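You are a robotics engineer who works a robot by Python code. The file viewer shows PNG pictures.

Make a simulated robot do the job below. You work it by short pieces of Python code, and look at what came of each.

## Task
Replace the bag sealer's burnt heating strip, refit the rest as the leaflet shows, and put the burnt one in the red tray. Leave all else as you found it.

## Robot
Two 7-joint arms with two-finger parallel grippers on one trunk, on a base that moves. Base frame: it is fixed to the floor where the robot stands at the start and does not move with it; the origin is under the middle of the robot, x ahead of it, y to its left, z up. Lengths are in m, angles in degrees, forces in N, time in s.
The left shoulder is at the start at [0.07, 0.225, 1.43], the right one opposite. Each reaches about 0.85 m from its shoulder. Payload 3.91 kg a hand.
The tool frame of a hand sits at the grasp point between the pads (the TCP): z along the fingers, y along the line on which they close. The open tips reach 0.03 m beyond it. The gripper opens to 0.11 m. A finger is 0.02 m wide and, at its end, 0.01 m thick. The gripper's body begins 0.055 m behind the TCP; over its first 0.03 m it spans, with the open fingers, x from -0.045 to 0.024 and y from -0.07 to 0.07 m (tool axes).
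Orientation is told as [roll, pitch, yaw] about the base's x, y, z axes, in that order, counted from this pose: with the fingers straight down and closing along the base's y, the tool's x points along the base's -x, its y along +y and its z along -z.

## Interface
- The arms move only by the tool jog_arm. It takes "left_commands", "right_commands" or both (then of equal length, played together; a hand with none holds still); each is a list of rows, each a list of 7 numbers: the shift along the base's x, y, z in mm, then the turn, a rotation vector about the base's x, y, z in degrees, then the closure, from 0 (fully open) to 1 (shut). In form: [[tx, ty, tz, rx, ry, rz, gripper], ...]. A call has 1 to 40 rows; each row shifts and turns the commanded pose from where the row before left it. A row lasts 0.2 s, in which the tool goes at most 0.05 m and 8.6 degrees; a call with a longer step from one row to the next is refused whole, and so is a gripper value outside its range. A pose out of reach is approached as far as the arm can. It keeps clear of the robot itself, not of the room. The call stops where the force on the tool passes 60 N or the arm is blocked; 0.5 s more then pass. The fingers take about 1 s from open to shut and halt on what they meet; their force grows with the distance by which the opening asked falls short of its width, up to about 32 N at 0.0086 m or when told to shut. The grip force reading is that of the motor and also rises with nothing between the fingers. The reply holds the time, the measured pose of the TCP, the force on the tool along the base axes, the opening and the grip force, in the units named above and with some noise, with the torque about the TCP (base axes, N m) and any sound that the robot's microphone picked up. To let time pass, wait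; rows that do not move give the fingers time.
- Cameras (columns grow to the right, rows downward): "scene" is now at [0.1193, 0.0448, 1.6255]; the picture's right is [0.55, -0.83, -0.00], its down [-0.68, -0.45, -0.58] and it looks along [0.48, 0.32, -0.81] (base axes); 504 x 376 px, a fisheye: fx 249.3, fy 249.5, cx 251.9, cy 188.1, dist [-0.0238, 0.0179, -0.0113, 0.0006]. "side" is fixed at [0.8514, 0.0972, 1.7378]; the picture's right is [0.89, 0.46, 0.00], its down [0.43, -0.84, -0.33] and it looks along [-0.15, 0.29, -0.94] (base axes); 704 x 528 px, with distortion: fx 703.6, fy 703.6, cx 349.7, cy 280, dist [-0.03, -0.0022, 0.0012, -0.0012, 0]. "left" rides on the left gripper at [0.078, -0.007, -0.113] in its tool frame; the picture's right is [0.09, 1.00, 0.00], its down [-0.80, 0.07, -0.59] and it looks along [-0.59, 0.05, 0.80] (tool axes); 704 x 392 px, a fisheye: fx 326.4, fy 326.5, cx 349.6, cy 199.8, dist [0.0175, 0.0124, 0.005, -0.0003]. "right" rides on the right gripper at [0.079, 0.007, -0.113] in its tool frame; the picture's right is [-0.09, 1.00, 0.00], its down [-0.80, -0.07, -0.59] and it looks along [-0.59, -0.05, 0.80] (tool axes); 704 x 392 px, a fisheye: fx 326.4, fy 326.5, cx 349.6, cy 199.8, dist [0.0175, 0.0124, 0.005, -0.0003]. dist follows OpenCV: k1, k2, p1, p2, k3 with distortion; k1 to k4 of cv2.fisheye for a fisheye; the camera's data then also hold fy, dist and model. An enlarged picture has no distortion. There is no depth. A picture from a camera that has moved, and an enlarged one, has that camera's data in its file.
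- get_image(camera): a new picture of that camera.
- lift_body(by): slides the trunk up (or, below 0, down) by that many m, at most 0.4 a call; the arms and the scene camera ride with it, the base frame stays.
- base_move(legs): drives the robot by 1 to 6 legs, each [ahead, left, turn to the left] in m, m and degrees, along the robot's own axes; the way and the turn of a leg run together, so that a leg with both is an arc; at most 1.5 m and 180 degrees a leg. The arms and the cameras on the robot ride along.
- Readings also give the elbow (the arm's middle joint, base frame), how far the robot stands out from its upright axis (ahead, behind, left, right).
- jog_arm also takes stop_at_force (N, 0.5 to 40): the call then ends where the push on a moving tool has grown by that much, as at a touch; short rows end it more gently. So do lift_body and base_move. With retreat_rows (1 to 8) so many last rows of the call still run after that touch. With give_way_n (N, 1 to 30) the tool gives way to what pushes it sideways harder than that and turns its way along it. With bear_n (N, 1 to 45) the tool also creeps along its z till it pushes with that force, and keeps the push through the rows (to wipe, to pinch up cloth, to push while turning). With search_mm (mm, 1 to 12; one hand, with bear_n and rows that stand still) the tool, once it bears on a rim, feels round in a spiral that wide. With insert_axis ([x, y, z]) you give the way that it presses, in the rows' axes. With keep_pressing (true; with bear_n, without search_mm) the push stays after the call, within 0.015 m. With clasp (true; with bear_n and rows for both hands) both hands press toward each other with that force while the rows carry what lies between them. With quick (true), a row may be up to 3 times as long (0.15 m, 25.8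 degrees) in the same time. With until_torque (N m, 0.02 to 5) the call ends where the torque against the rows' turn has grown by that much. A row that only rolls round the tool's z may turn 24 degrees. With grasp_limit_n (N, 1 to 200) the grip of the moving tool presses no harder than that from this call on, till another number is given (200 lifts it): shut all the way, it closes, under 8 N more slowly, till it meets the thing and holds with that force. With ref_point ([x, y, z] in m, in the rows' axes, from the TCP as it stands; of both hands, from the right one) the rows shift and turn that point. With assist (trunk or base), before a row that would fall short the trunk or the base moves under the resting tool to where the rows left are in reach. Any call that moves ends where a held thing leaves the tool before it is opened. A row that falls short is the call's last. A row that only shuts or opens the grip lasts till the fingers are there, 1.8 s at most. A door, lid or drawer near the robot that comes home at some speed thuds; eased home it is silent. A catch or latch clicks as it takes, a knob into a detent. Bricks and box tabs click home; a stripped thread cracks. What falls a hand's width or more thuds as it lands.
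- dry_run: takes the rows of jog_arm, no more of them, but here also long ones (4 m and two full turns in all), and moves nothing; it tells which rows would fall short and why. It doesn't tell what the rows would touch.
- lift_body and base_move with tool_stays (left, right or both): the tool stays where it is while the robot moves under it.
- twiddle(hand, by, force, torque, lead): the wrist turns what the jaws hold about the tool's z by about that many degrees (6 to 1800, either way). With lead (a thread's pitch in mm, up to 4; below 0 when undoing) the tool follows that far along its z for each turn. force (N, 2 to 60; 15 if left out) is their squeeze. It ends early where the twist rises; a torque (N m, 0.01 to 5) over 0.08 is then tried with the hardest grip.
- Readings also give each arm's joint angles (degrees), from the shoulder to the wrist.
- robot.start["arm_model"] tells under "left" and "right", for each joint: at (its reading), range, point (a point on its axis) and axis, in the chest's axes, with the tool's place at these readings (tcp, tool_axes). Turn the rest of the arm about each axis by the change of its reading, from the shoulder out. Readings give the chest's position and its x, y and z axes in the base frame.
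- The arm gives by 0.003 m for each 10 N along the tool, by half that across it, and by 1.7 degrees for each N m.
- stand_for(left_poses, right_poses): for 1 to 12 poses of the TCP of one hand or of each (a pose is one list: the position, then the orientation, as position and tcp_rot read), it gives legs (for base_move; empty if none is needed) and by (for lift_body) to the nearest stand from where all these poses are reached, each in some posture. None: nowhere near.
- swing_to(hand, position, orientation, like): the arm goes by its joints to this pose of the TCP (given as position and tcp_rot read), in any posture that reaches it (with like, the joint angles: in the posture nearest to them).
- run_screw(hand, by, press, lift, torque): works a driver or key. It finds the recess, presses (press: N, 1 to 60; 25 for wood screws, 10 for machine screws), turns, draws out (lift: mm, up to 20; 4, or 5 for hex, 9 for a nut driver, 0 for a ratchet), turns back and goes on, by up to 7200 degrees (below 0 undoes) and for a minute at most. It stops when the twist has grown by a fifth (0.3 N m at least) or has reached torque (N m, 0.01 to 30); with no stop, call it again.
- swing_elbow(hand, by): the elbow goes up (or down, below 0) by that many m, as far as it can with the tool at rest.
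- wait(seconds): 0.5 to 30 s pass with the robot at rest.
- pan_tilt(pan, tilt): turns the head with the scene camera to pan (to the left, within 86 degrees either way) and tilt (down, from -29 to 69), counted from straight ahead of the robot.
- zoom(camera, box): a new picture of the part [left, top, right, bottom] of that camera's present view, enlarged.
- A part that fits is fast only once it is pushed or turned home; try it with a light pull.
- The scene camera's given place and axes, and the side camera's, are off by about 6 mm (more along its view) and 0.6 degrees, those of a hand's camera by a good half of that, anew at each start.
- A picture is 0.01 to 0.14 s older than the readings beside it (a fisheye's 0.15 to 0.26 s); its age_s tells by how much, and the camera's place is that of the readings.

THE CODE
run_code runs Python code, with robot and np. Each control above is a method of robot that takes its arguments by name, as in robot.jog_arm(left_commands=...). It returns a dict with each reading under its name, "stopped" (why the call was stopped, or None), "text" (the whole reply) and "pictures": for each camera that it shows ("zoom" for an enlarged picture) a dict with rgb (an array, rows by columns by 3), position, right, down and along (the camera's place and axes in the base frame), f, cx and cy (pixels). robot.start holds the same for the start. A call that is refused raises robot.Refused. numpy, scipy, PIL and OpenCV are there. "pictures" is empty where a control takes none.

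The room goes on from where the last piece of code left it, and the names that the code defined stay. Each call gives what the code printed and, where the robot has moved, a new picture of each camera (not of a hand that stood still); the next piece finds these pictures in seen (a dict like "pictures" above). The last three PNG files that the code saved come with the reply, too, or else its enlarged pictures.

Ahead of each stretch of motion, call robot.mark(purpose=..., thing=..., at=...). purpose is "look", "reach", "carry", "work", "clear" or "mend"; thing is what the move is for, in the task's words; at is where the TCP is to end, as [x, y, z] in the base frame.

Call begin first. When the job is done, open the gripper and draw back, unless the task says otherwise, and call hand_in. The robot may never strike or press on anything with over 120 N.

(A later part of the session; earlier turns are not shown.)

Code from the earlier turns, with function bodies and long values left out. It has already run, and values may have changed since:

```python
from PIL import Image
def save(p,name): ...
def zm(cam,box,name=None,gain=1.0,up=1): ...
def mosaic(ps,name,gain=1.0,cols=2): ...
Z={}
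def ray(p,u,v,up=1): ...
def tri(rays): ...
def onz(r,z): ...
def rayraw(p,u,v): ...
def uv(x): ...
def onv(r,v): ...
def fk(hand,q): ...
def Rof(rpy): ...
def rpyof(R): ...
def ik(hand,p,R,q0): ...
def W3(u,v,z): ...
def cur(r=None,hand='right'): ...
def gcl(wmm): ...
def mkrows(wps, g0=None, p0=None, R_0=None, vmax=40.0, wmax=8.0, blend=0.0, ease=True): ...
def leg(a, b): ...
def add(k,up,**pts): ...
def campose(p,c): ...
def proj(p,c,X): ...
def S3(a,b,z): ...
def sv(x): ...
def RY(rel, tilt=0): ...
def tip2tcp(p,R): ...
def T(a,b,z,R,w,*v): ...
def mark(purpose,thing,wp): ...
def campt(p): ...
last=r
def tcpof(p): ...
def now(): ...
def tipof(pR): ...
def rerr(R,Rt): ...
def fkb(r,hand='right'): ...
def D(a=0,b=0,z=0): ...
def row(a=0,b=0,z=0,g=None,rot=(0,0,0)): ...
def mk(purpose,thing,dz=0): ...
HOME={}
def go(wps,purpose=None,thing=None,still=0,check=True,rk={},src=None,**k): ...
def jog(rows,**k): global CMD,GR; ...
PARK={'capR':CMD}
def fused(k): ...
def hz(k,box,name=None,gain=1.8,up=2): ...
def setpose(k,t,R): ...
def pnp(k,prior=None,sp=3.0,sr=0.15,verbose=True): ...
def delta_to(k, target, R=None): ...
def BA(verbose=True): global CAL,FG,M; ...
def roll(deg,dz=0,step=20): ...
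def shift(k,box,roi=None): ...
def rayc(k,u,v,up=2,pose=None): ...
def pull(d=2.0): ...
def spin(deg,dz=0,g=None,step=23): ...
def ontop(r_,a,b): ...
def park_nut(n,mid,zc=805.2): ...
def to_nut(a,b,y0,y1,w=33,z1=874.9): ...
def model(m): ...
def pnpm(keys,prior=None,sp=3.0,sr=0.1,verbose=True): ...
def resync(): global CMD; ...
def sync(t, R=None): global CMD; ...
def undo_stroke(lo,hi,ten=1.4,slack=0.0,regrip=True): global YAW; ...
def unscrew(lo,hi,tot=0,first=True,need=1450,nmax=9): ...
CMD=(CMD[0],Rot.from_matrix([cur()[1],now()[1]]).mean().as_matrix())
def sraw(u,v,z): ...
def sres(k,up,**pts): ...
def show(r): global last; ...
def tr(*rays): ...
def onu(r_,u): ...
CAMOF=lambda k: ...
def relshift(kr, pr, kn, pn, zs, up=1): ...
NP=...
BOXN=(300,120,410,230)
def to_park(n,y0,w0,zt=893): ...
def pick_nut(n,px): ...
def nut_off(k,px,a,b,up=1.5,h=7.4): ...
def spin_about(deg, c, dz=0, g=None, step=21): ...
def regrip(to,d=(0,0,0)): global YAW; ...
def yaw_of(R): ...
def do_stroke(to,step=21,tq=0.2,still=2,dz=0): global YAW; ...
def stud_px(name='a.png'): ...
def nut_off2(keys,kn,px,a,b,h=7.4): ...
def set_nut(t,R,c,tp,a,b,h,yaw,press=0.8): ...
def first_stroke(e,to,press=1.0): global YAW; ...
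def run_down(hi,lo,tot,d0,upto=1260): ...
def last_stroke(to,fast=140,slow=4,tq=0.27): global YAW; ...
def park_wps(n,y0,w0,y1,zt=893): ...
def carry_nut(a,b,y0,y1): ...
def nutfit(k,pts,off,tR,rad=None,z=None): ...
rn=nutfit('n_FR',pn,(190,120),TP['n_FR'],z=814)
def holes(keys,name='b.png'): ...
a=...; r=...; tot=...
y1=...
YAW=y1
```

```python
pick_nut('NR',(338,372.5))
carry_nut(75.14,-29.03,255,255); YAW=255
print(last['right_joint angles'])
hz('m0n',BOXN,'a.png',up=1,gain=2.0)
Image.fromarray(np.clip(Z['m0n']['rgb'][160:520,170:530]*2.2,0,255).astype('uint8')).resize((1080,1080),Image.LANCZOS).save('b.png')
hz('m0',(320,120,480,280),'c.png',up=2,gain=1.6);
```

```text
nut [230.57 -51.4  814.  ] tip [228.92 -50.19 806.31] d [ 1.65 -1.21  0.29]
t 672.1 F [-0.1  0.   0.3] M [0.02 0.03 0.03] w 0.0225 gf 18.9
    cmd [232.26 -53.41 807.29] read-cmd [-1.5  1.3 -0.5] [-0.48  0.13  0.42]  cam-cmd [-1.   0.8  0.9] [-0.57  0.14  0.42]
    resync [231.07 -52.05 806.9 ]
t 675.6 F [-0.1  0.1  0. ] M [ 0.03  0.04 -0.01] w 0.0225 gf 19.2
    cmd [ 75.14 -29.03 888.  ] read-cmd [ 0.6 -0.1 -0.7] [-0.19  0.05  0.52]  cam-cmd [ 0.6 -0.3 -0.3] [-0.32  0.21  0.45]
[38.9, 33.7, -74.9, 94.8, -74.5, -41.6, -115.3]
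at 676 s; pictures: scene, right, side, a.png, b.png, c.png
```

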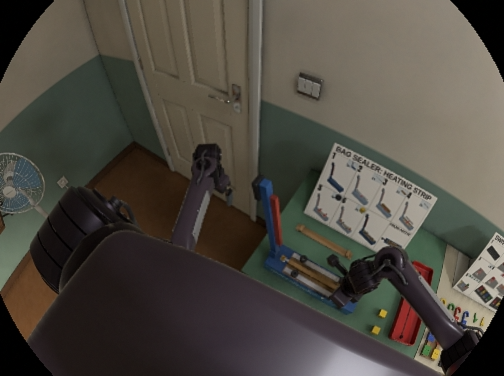

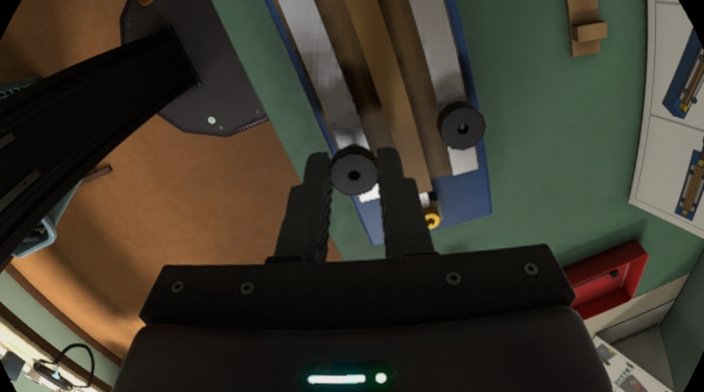

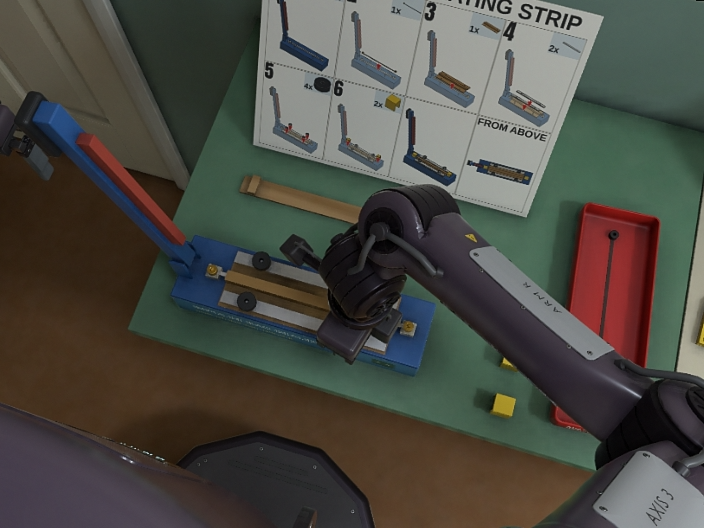

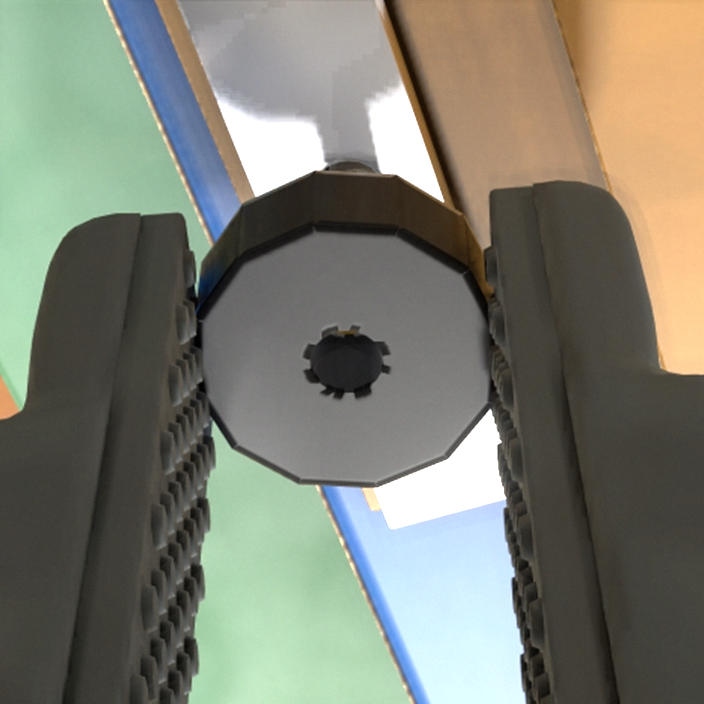

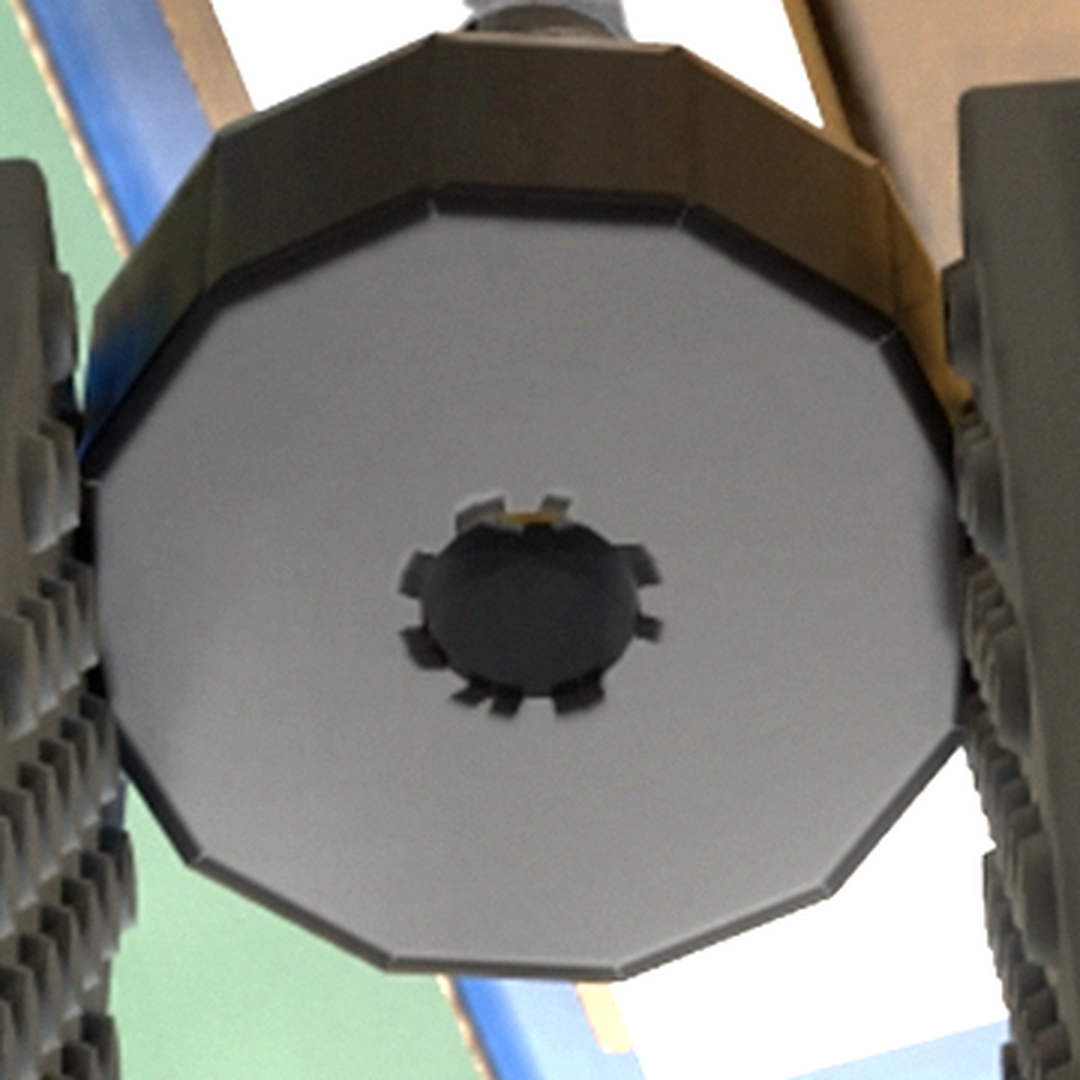

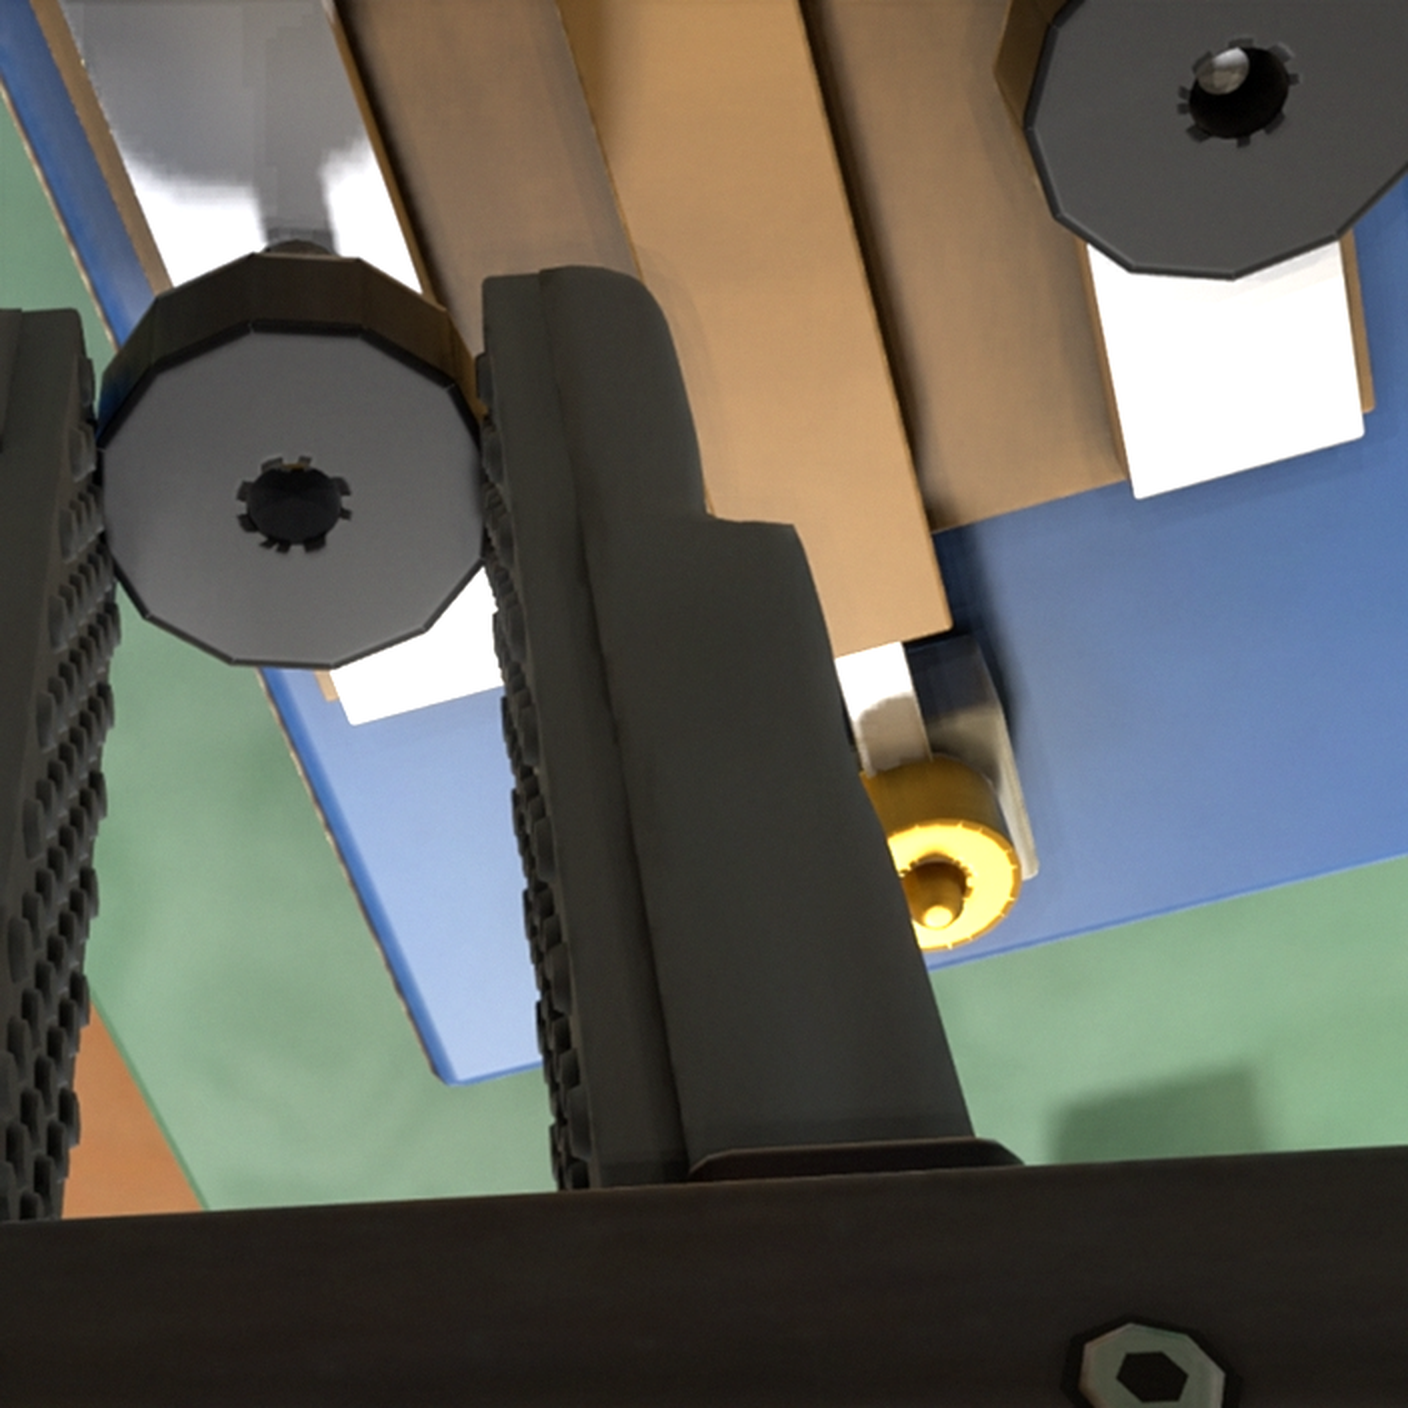

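```python
add('m0',2,nutFR=(1238,92),studFR=(1222,70),postR=(937,916))
t,R=pnpm(['m0'],sp=1.5)
pm=[(437,215),(677,228),(878,346),(820,886),(617,966),(394,958),(203,853),(103,487),(221,315)]
pm=[(437,215),(677,228),(878,346),(617,966),(394,958),(203,853)]
print(nutfit('m0n',pm,(170,160),(t,R),rad=rn[0]))
for h in (7,7.6): nut_off2(['m0'],'m0n',(347,362),75.14,-29.03,h)
```

```text
['m0'] pnp tip [ 75.39 -30.06 886.93] vs prior [-0.32 -0.84 -0.16] [-0.  0. -0.] rms 0.01
(np.float64(6.85861029075204), np.float64(0.030015212259361636), array([ 76.843 , -30.4887, 893.7858]))
['m0'] pnp tip [ 75.39 -30.06 886.93] vs prior [-0.32 -0.84 -0.16] [-0.  0. -0.] rms 0.01
nut [ 76.77 -30.42 893.93] in hand [ 1.38 -0.36] off [ 1.63 -1.39] tip [ 75.39 -30.06 886.93]
['m0'] pnp tip [ 75.39 -30.06 886.93] vs prior [-0.32 -0.84 -0.16] [-0.  0. -0.] rms 0.01
nut [ 76.41 -30.29 894.53] in hand [ 1.02 -0.24] off [ 1.27 -1.26] tip [ 75.39 -30.06 886.93]
at 676 s; pictures: none, as the robot has not moved
```

```python
P=model(M)
for n,px in dict(covNR=(326,701),covFR=(1374,409),ridR_F=(951,630)).items():
    print(n,(sv(onz(rayc('m0',*px,2,(t,R)),P[n][2]))-sv(P[n]))[:2].round(2))
t0_,R0_=pnpm(['g0l','g0r'],sp=1.5)
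for k,up,pts in [('g0l',2,dict(covFL=(704,262),covNL=(339,1216))),('g0r',1.5,dict(covFR=(779,404),ridR_F=(619,632),ridR_N=(536,693)))]:
    for n,px in pts.items(): print(k,n,(sv(onz(rayc(k,*px,up,(t0_,R0_)),P[n][2]))-sv(P[n]))[:2].round(2))
```

```text
covNR [-0.16 -0.63]
covFR [-0.17 -0.48]
ridR_F [ 0.19 -0.64]
['g0l', 'g0r'] pnp tip [-76.61 -28.78 888.02] vs prior [-0.2   1.04 -0.54] [ 0.01 -0.01 -0.05] rms 0.11
g0l covFL [-0.13 -0.93]
g0l covNL [ 0.11 -0.85]
g0r covFR [-0.25 -0.83]
g0r ridR_F [ 0.15 -1.08]
g0r ridR_N [-0.04 -0.24]
at 676 s; pictures: none, as the robot has not moved
```

```python
t,R,c,tp=nut_off2(['m0'],'m0n',(347,362),75.14,-29.03,7.15)
sync(t)
d=(np.array([75.14,-29.03])-c[:2])*0.85; dz=876.7-tp[2]; print(d,dz)
robot.mark(purpose='carry',thing='thumb nut',at=[round(float(x),4) for x in S3(73.9,-28.8,906.7)])
r=jog([row(*(d*.6),-0.2),row(*(d*.4),-0.5),row(z=-0.8),row(z=-1.2),row(z=-1.5)]+[row(z=(dz+4.2)/4)]*4+[row()]*3,stop_at_force=7)
hz('m1n',BOXN,'a.png',up=1,gain=2.0)
hz('m1',(330,110,500,280),'b.png',up=2,gain=1.6);
```

```text
['m0'] pnp tip [ 75.39 -30.06 886.93] vs prior [-0.32 -0.84 -0.16] [-0.  0. -0.] rms 0.01
nut [ 76.68 -30.38 894.08] in hand [ 1.29 -0.33] off [ 1.54 -1.35] tip [ 75.39 -30.06 886.93]
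[-1.3075  1.1515] -10.227190079438174
t 678.2 F [ 0.5 -0.1 -2.2] M [-0.02 -0.02 -0.04] w 0.0225 gf 18.7
    stopped in row 10 (right hand): the force on the tool changed by as much as was asked; the commanded pose now lies on the row's line, as far along as the tool got
    on path [ 74.15 -28.77 877.15]
    cmd [ 74.15 -28.77 877.15] read-cmd [0.2 0.3 0.4] [-0.39  0.1   0.42]  cam-cmd [1.3 0.3 1.3] [-0.37  0.16  0.5 ]
at 678 s; pictures: scene, right, side, a.png, b.png
```

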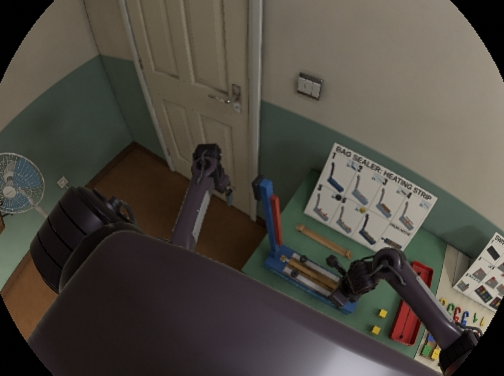

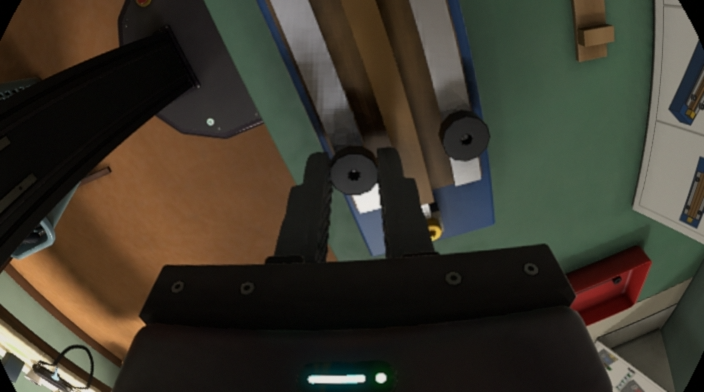

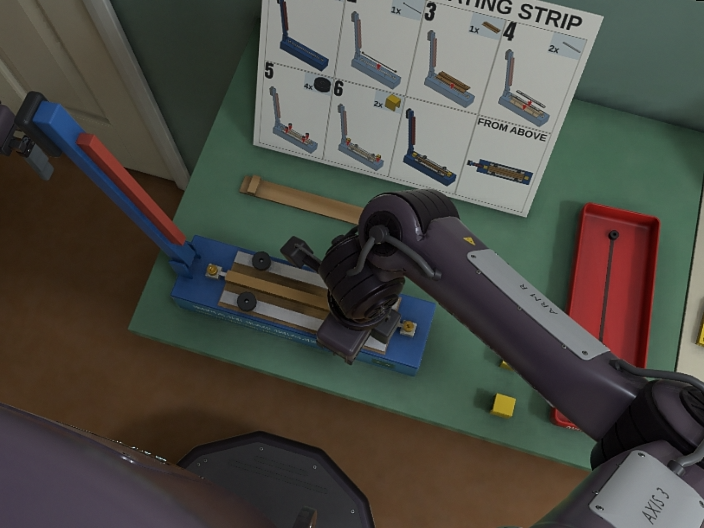

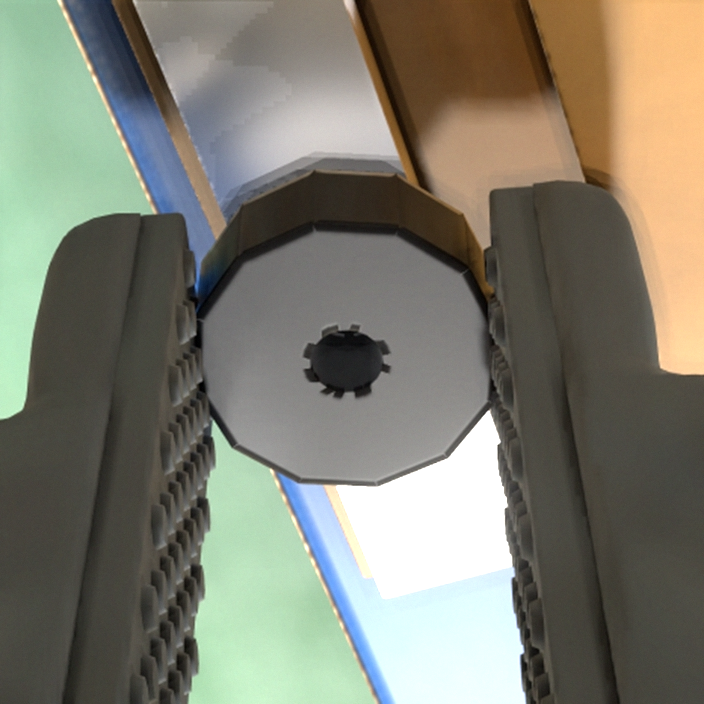

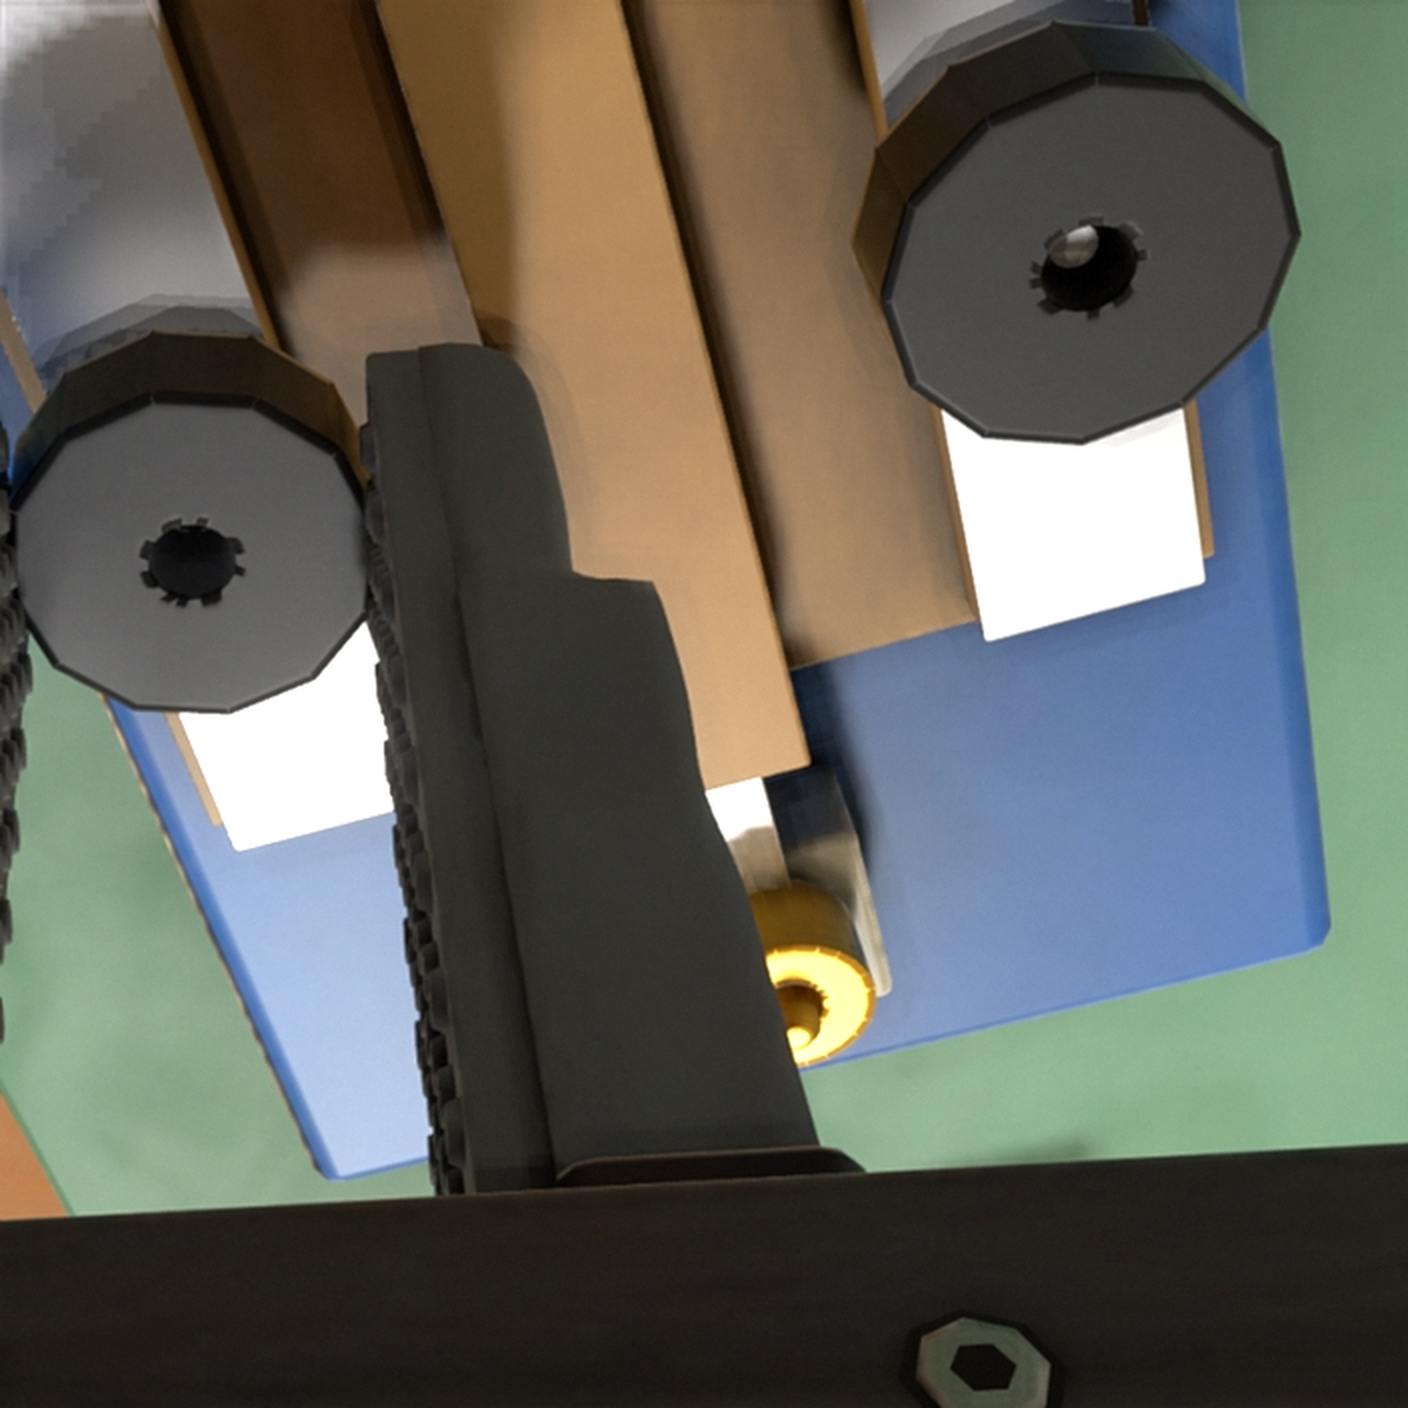

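```python
s0=tipof(CMD); e=np.array([1.1,-0.3]); cc=s0[:2]+e
F0=np.array([D(1,0,0),D(0,1,0)])@np.array(last['right_force'])
tot,r=first_stroke(e,0,press=1.4)
print(cc,last['right_joint angles'],last['right_elbow'])
hz('m3n',BOXN,'a.png',up=1,gain=2.5)
holes(['m1n','m3n']);
```

```text
t 682.0 F [ 0.  -1.1  2.3] M [ 0.04  0.01 -0.01] w 0.0225 gf 19.1
    cmd [ 75.25 -30.21 875.75] read-cmd [0.  0.7 1.2] [-0.2  -0.4   0.32]  cam-cmd [0.4 1.4 2.4] [-0.18 -0.32  0.29]
[ 75.2515 -29.0685] [13.3, 22.1, -38.9, 90.2, -84.0, -64.8, 120.7] [1.0124, 0.137, 1.1639]
at 682 s; pictures: scene, right, side, a.png, b.png
```

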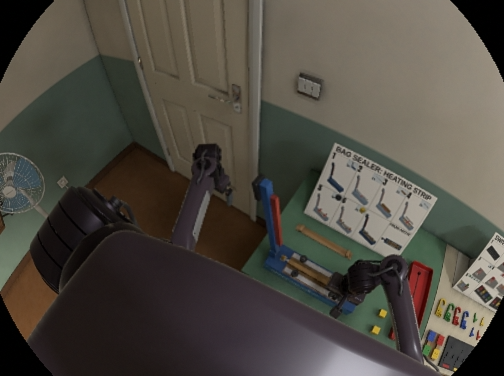

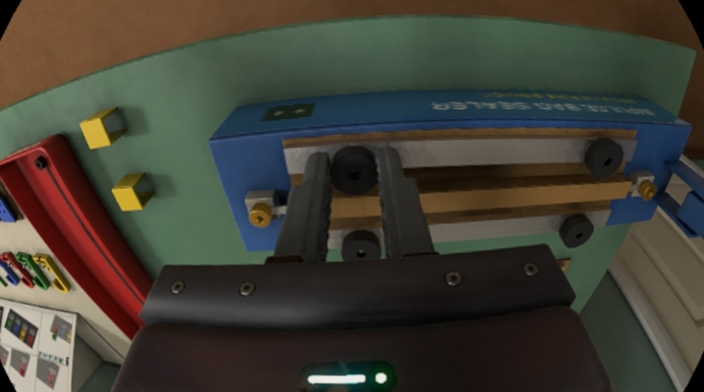

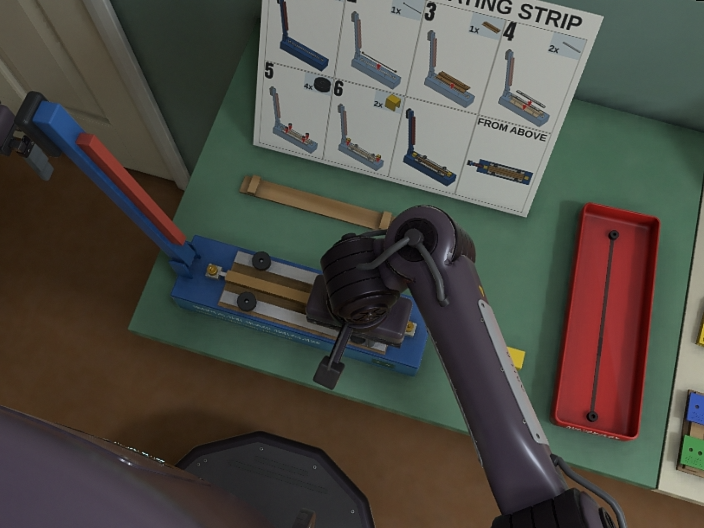

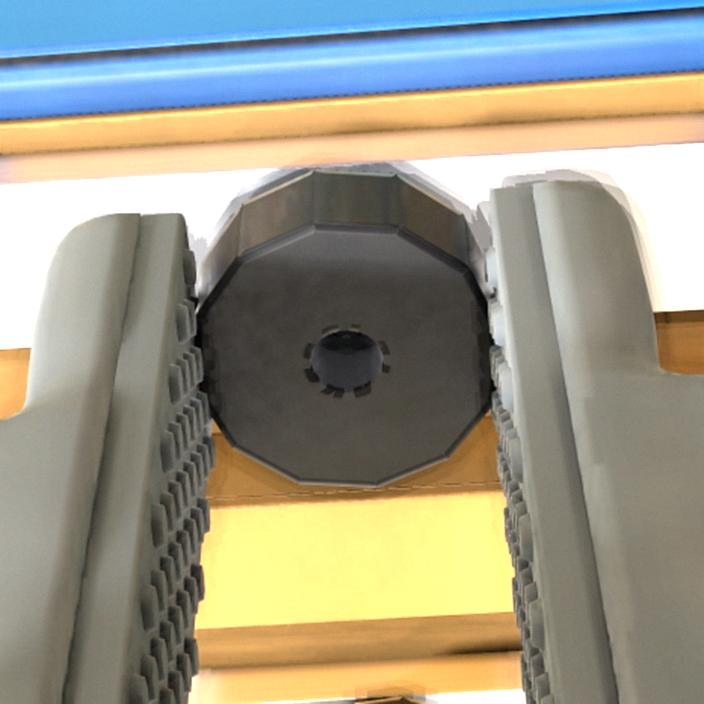

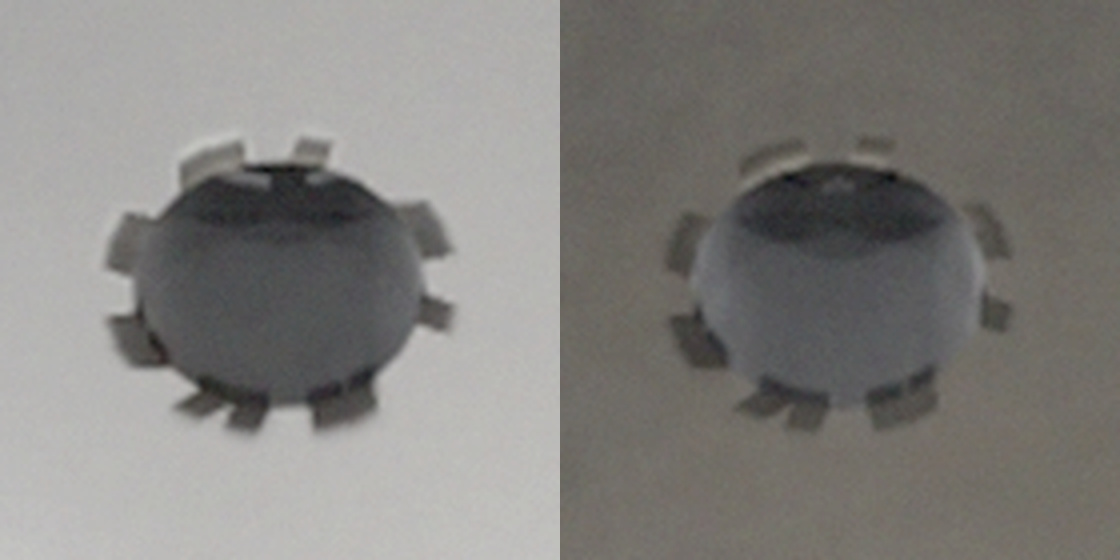

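```python
tot=run_down(255,0,tot,(-0.1,1.1,-0.6),upto=1275)
print(tot,last['right_joint angles'],last['right_elbow'])
hz('m4n',BOXN,'a.png',up=1,gain=2.5);
```

```text
t 686.9 F [ 0.3 -0.7  0. ] M [-0.02  0.01  0.03] w 0.024 gf 18.5
    cmd [ 75.15 -29.11 875.15] read-cmd [-0.6  0.2  0.9] [-0.46  0.22  0.32]  cam-cmd [0.9 0.8 1.6] [-0.45  0.26  0.35]
t 690.2 F [-0.7 -1.1 -0.3] M [ 0.02  0.01 -0.06] w 0.024 gf 19.3
    cmd [ 75.15 -29.11 875.15] read-cmd [-0.8 -0.2  0.3] [-0.1  -0.6   0.02]  cam-cmd [0.9 1.1 1.4] [-0.06 -0.66  0.15]
    turned 255 yaw 0
t 694.8 F [ 0.  -0.2  0. ] M [-0.01  0.05  0.  ] w 0.0241 gf 19.9
    cmd [ 75.15 -29.11 875.15] read-cmd [-1.1 -0.2  0.6] [-0.44 -0.09  0.22]  cam-cmd [-0.1  0.   1.1] [-0.54 -0.01  0.31]
t 698.1 F [-1.1 -1.   0.4] M [ 0.02  0.04 -0.03] w 0.0241 gf 19.7
    cmd [ 75.15 -29.11 875.15] read-cmd [-0.8 -0.7  0.1] [-0.2  -0.4   0.22]  cam-cmd [ 0.8 -0.2  1. ] [-0.24 -0.44  0.18]
    turned 255 yaw 0
t 704.1 F [0.3 0.5 0. ] M [ 0.06 -0.1  -0.01] w 0.0224 gf 18.9
    cmd [ 75.15 -29.11 875.15] read-cmd [-0.6 -0.4  0.4] [-0.41  0.01  0.12]  cam-cmd [ 1.3 -1.1  1.4] [-0.37  0.07  0.19]
t 707.4 F [-0.5 -0.6 -0.2] M [ 0.04 -0.01 -0.02] w 0.0224 gf 19.2
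    cmd [ 75.15 -29.11 875.15] read-cmd [-0.8 -0.  -0.1] [-0.2  -0.4   0.42]  cam-cmd [0.6 1.3 0.2] [-0.23 -0.51  0.35]
    turned 255 yaw 0
t 712.4 F [-0.3 -0.3  0.3] M [ 0.04 -0.04  0.  ] w 0.0241 gf 18.3
    cmd [ 75.15 -29.11 875.15] read-cmd [1.3 0.7 0.9] [-0.32 -0.02  0.42]  cam-cmd [1.4 0.8 1.8] [-0.5   0.08  0.45]
t 715.7 F [-1.9  2.1 -0.1] M [ 0.01  0.01 -0.05] w 0.024 gf 17.9
    cmd [ 75.15 -29.11 875.15] read-cmd [-0.7  1.3  0. ] [ 0.   -0.3   0.22]  cam-cmd [1.7 1.7 0.9] [-0.15 -0.37  0.26]
    turned 255 yaw 0
1275.0000000000007 [24.2, 29.1, -55.8, 91.2, -78.6, -53.3, 128.9] [1.0365, 0.1846, 1.1917]
at 716 s; pictures: scene, side, a.png
```

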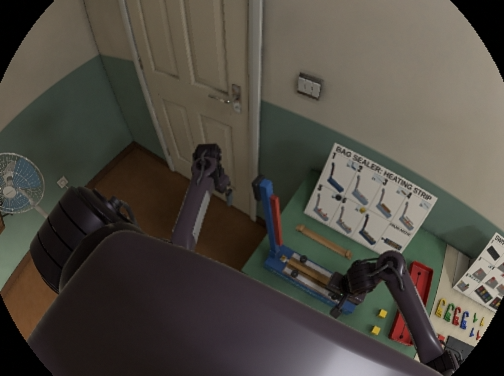

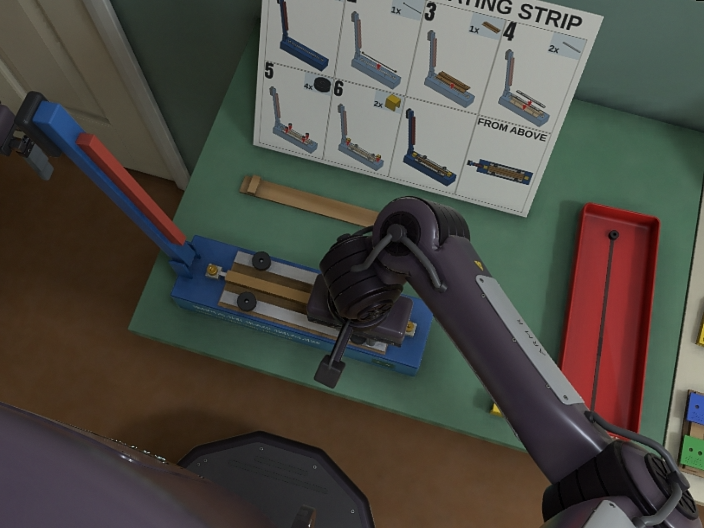

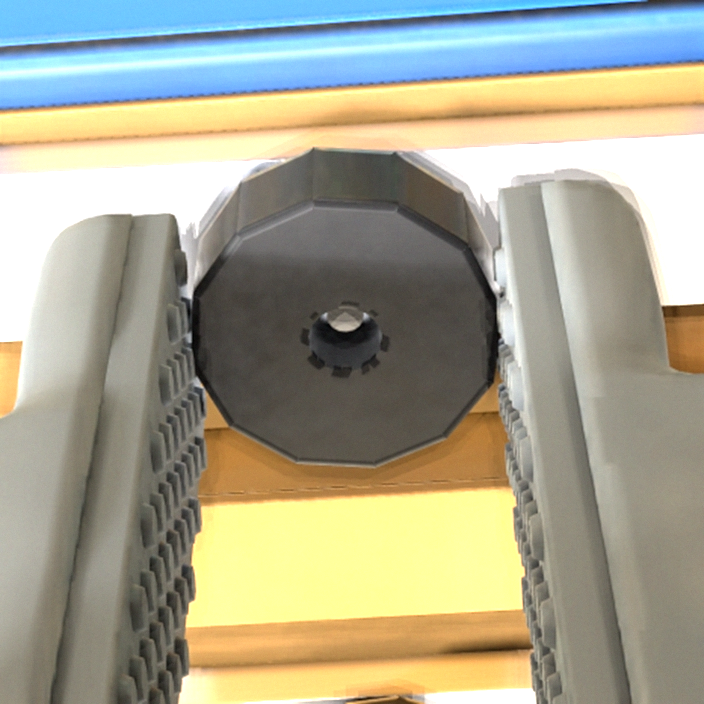

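```python
regrip(255)
a,r=last_stroke(0,fast=170); tot+=a
if not r['stopped']:
    regrip(90); a,r=last_stroke(0,fast=0,slow=3.5); tot+=a
print(tot,last['right_joint angles'],last['right_elbow'])
hz('m5n',BOXN,'a.png',up=1,gain=2.5)
print(PARK,HOME)
mosaic([Z['r6'],Z['r7'],Z['r9'],Z['p_capL']],'b.png',1.8)
```

```text
t 720.3 F [ 0.  -0.5 -0.2] M [ 0.01  0.04 -0.02] w 0.024 gf 19.8
    cmd [ 75.15 -29.11 875.15] read-cmd [-1.   0.6  0.2] [-0.48  0.13  0.52]  cam-cmd [ 0.1 -0.1  0.5] [-0.38  0.05  0.63]
t 726.5 F [-1.2 -1.   0. ] M [-0.05  0.01 -0.18] w 0.0222 gf 19.0
    stopped in row 21 (right hand): the torque grew by the amount asked; the commanded pose is now the measured one
    on path [ 75.15 -29.11 875.15]
    cmd [ 75.15 -29.11 875.15] read-cmd [-0.4  0.3 -0.6] [-0.07 -0.21  0.13]  cam-cmd [0.5 1.6 1.5] [-0.04 -0.29  0.07]
    turned 210 yaw 45
1484.6022727272734 [30.4, 31.3, -64.8, 92.0, -75.9, -48.3, 87.9] [1.0416, 0.2057, 1.2109]
{'capR': (array([0.9682, 0.3136, 0.8389]), array([[ 0.9845,  0.1754, -0.0006],
       [ 0.1754, -0.9845,  0.0034],
       [ 0.    , -0.0035, -1.    ]])), 'capL': (array([0.9671, 0.3794, 0.8403]), array([[ 0.8993,  0.1759, -0.4004],
       [ 0.1607, -0.9844, -0.0715],
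       [-0.4067, -0.    , -0.9135]])), 'nutNR': (array([0.9217, 0.3031, 0.8358]), array([[-0.9846, -0.1747, -0.    ],
       [-0.1747,  0.9846, -0.    ],
       [-0.    ,  0.    , -1.    ]])), 'nutFR': (array([0.9104, 0.366 , 0.8326]), array([[-0.9846, -0.1747, -0.    ],
       [-0.1747,  0.9846, -0.    ],
       [-0.    ,  0.    , -1.    ]])), 'nutNL': (array([0.8822, 0.296 , 0.8344]), array([[-0.9846, -0.1747, -0.    ],
       [-0.1747,  0.9846, -0.    ],
       [-0.    , -0.    , -1.    ]])), 'nutFL': (array([0.871, 0.359, 0.834]), array([[-0.9846, -0.1747, -0.    ],
       [-0.1747,  0.9846, -0.    ],
       [-0.    , -0.    , -1.    ]])), 'barF': (array([0.6362, 0.423 , 0.8321]), array([[ 0.9846,  0.175 , -0.    ],
       [ 0.175 , -0.9846, -0.    ],
       [ 0.    , -0.    , -1.    ]])), 'barN': (array([0.6425, 0.3875, 0.8296]), array([[ 0.9846,  0.175 , -0.    ],
       [ 0.175 , -0.9846, -0.    ],
       [ 0.    , -0.    , -1.    ]])), 'cover': (array([0.8768, 0.4464, 0.8334]), array([[ 0.9846,  0.175 , -0.    ],
       [ 0.175 , -0.9846,  0.    ],
       [ 0.    ,  0.    , -1.    ]]))} {'capR': (array([0.8134, 0.3371, 0.8999]), array([[ 0.9845,  0.1754, -0.0006],
       [ 0.1754, -0.9845,  0.0034],
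       [ 0.    , -0.0035, -1.    ]])), 'capL': (array([0.5638, 0.2927, 0.8989]), array([[ 0.8993,  0.1759, -0.4004],
       [ 0.1607, -0.9844, -0.0715],
       [-0.4067, -0.    , -0.9135]])), 'nutNR': (array([0.7628, 0.2991, 0.9038]), array([[ 0.9964, -0.0849, -0.    ],
       [-0.0849, -0.9964,  0.    ],
       [ 0.    ,  0.    , -1.    ]])), 'barF': (array([0.6908, 0.3443, 0.8929]), array([[ 0.9846,  0.175 , -0.    ],
       [ 0.175 , -0.9846, -0.    ],
       [ 0.    , -0.    , -1.    ]])), 'barN': (array([0.701 , 0.2871, 0.8929]), array([[ 0.9846,  0.175 , -0.    ],
       [ 0.175 , -0.9846, -0.    ],
       [ 0.    , -0.    , -1.    ]])), 'cover': (array([0.6959, 0.3154, 0.8945]), array([[ 0.9846,  0.175 , -0.    ],
       [ 0.175 , -0.9846,  0.    ],
       [ 0.    , -0.    , -1.    ]])), 'strip': (array([0.8152, 0.3369, 0.9009]), array([[ 0.9846,  0.175 , -0.    ],
       [ 0.175 , -0.9846, -0.    ],
       [ 0.    , -0.    , -1.    ]]))}
at 726 s; pictures: scene, right, side, a.png, b.png
```

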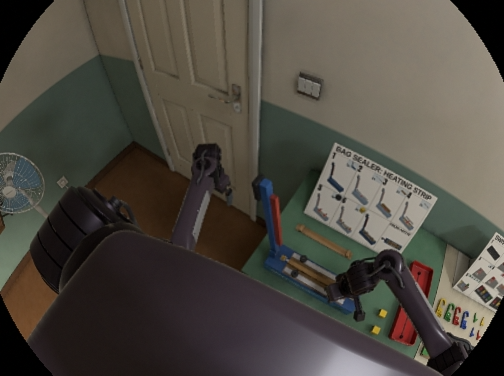

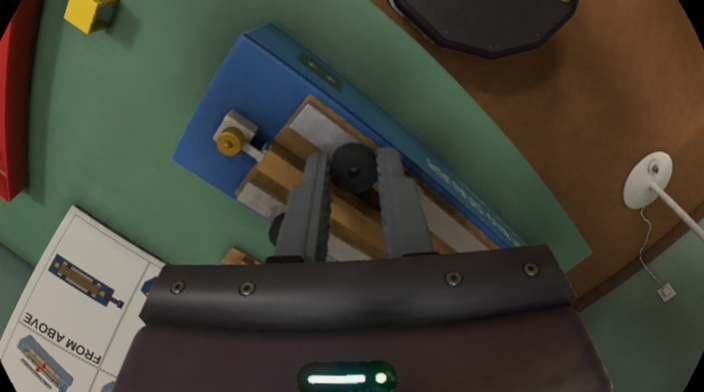

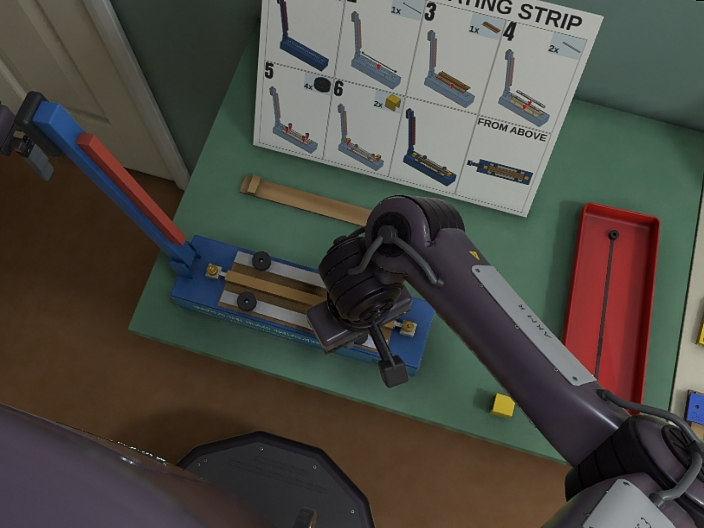

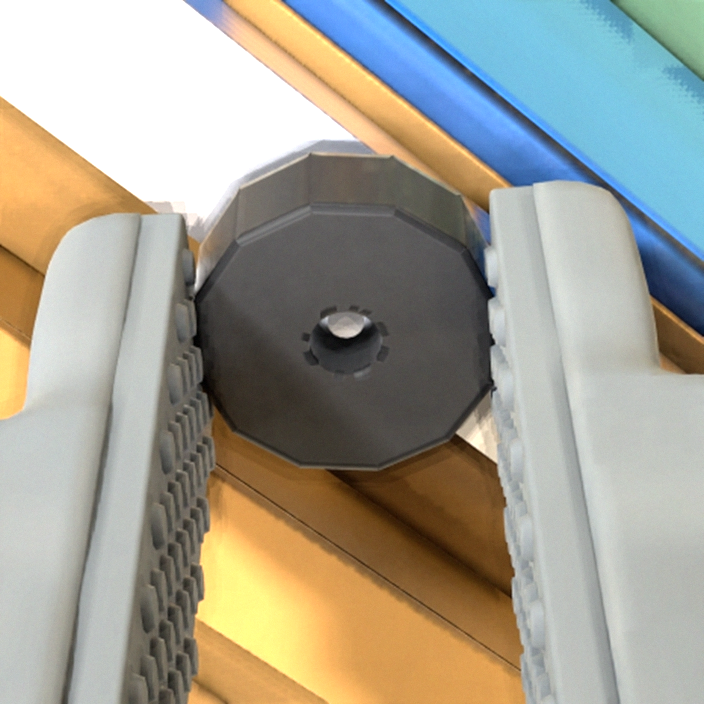

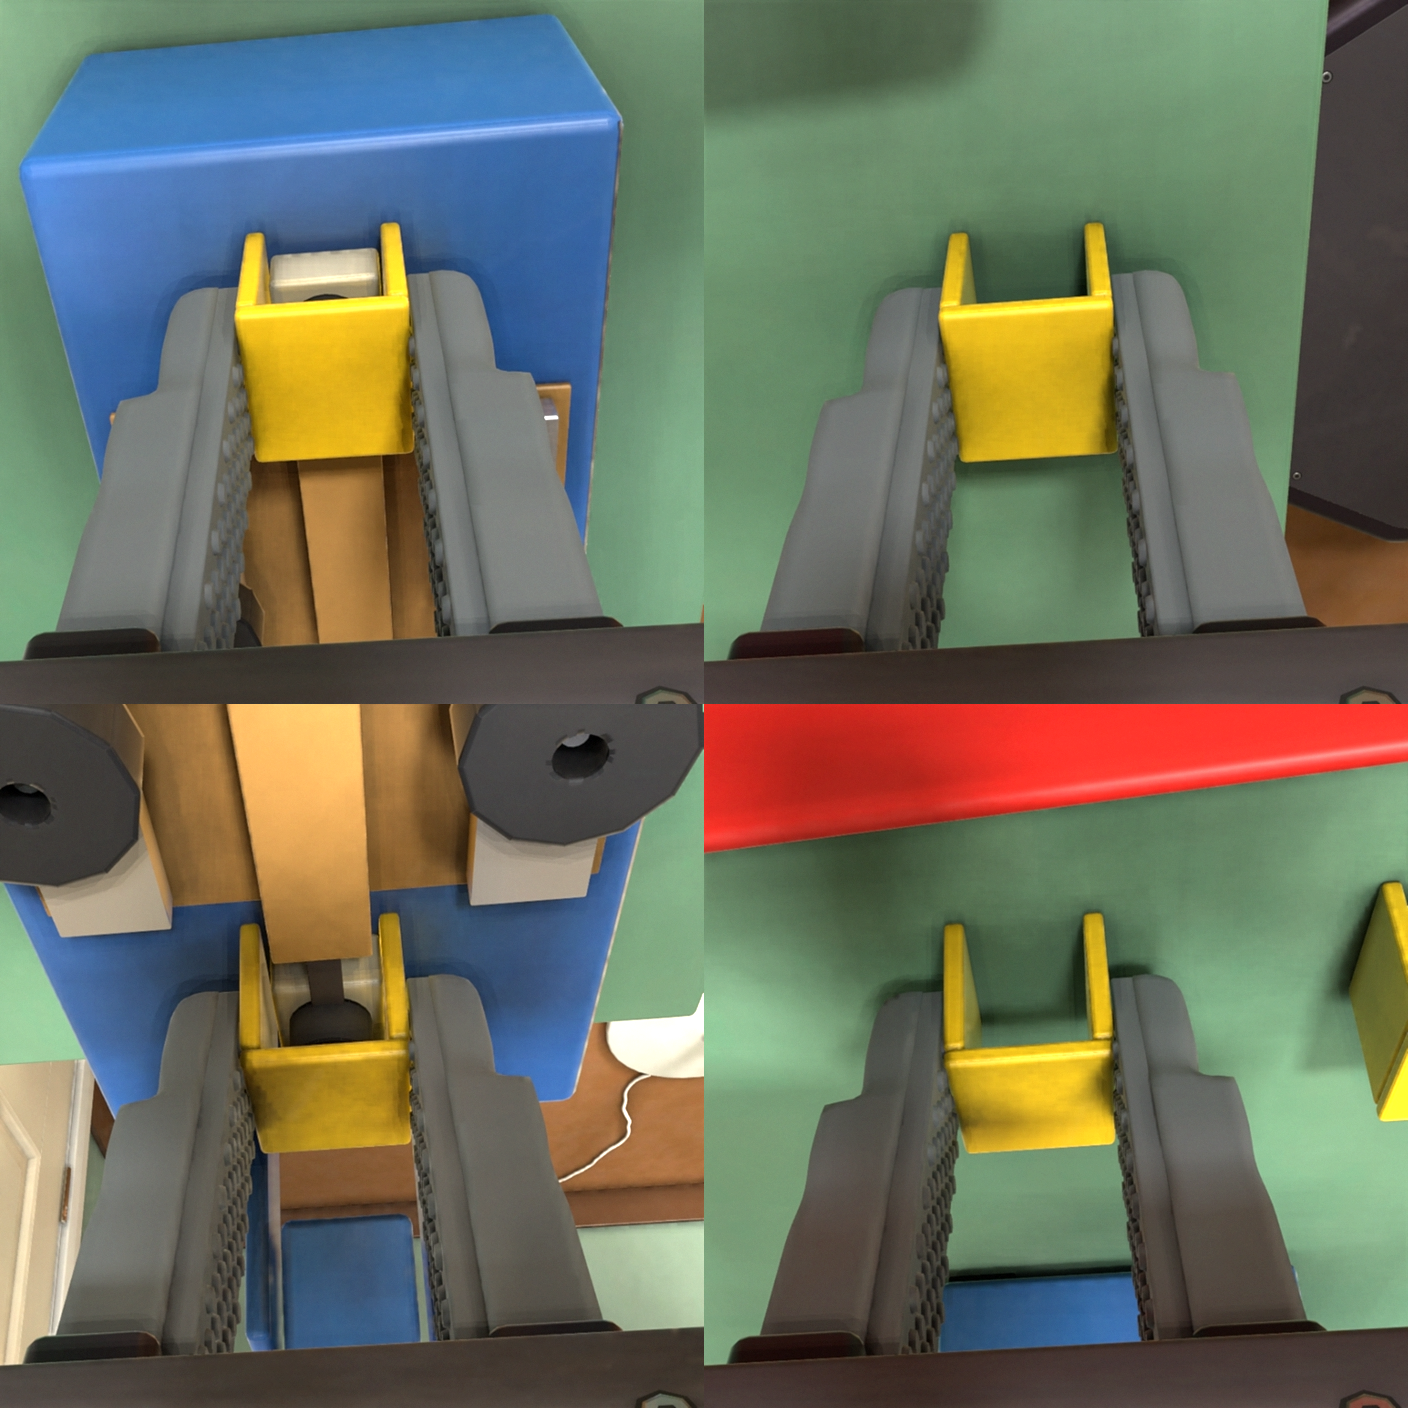

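```python
mk('clear','thumb nut',0)
jog([row(g=gcl(31))])
s=tipof(CMD); a,b=279.7,-49.8; mid=lambda f:(s[0]+(a-s[0])*f,s[1]+(b-s[1])*f); ys=lambda f:RY(YAW+(90-YAW)*f)
go([T(s[0],s[1],890,ys(0),31,15),T(*mid(.12),903,ys(.1),33,25),T(*mid(.55),905,ys(.6),36),T(*mid(.95),880,ys(1),36),T(a,b,845,ys(1),36,30),T(a,b,820,ys(1),36,20),T(a,b,809.5,ys(1),36,8)],'reach','yellow cap',still=2); YAW=90
BOXC=(260,75,460,275)
hz('cR0',BOXC,'a.png',up=1.5,gain=1.8)
Image.fromarray(np.clip(Z['r7']['rgb']*1.8,0,255).astype('uint8')).resize((1056,1056),Image.LANCZOS).save('b.png')
zm('side',(325,275,442,363),'c.png',1.3,1);
```

```text
t 727.2 F [-0.1 -0.8 -0.8] M [0.04 0.01 0.02] w 0.0314 gf 0.1
    cmd [ 75.15 -29.11 875.15] read-cmd [-0.3  0.8 -0.1] [-0.07 -0.35  0.63]  cam-cmd [0.9 1.8 2. ] [ 0.07 -0.34  0.44]
t 730.1 F [-0.   0.1 -0.2] M [-0.01  0.02  0.  ] w 0.0356 gf 0.0
    cmd [279.7 -49.8 809.5] read-cmd [ 0.6  0.9 -1.1] [ 0.1  -0.1   0.42]  cam-cmd [-0.4  0.4  0.6] [-0.08 -0.2   0.4 ]
at 730 s; pictures: scene, right, side, a.png, b.png, c.png
```

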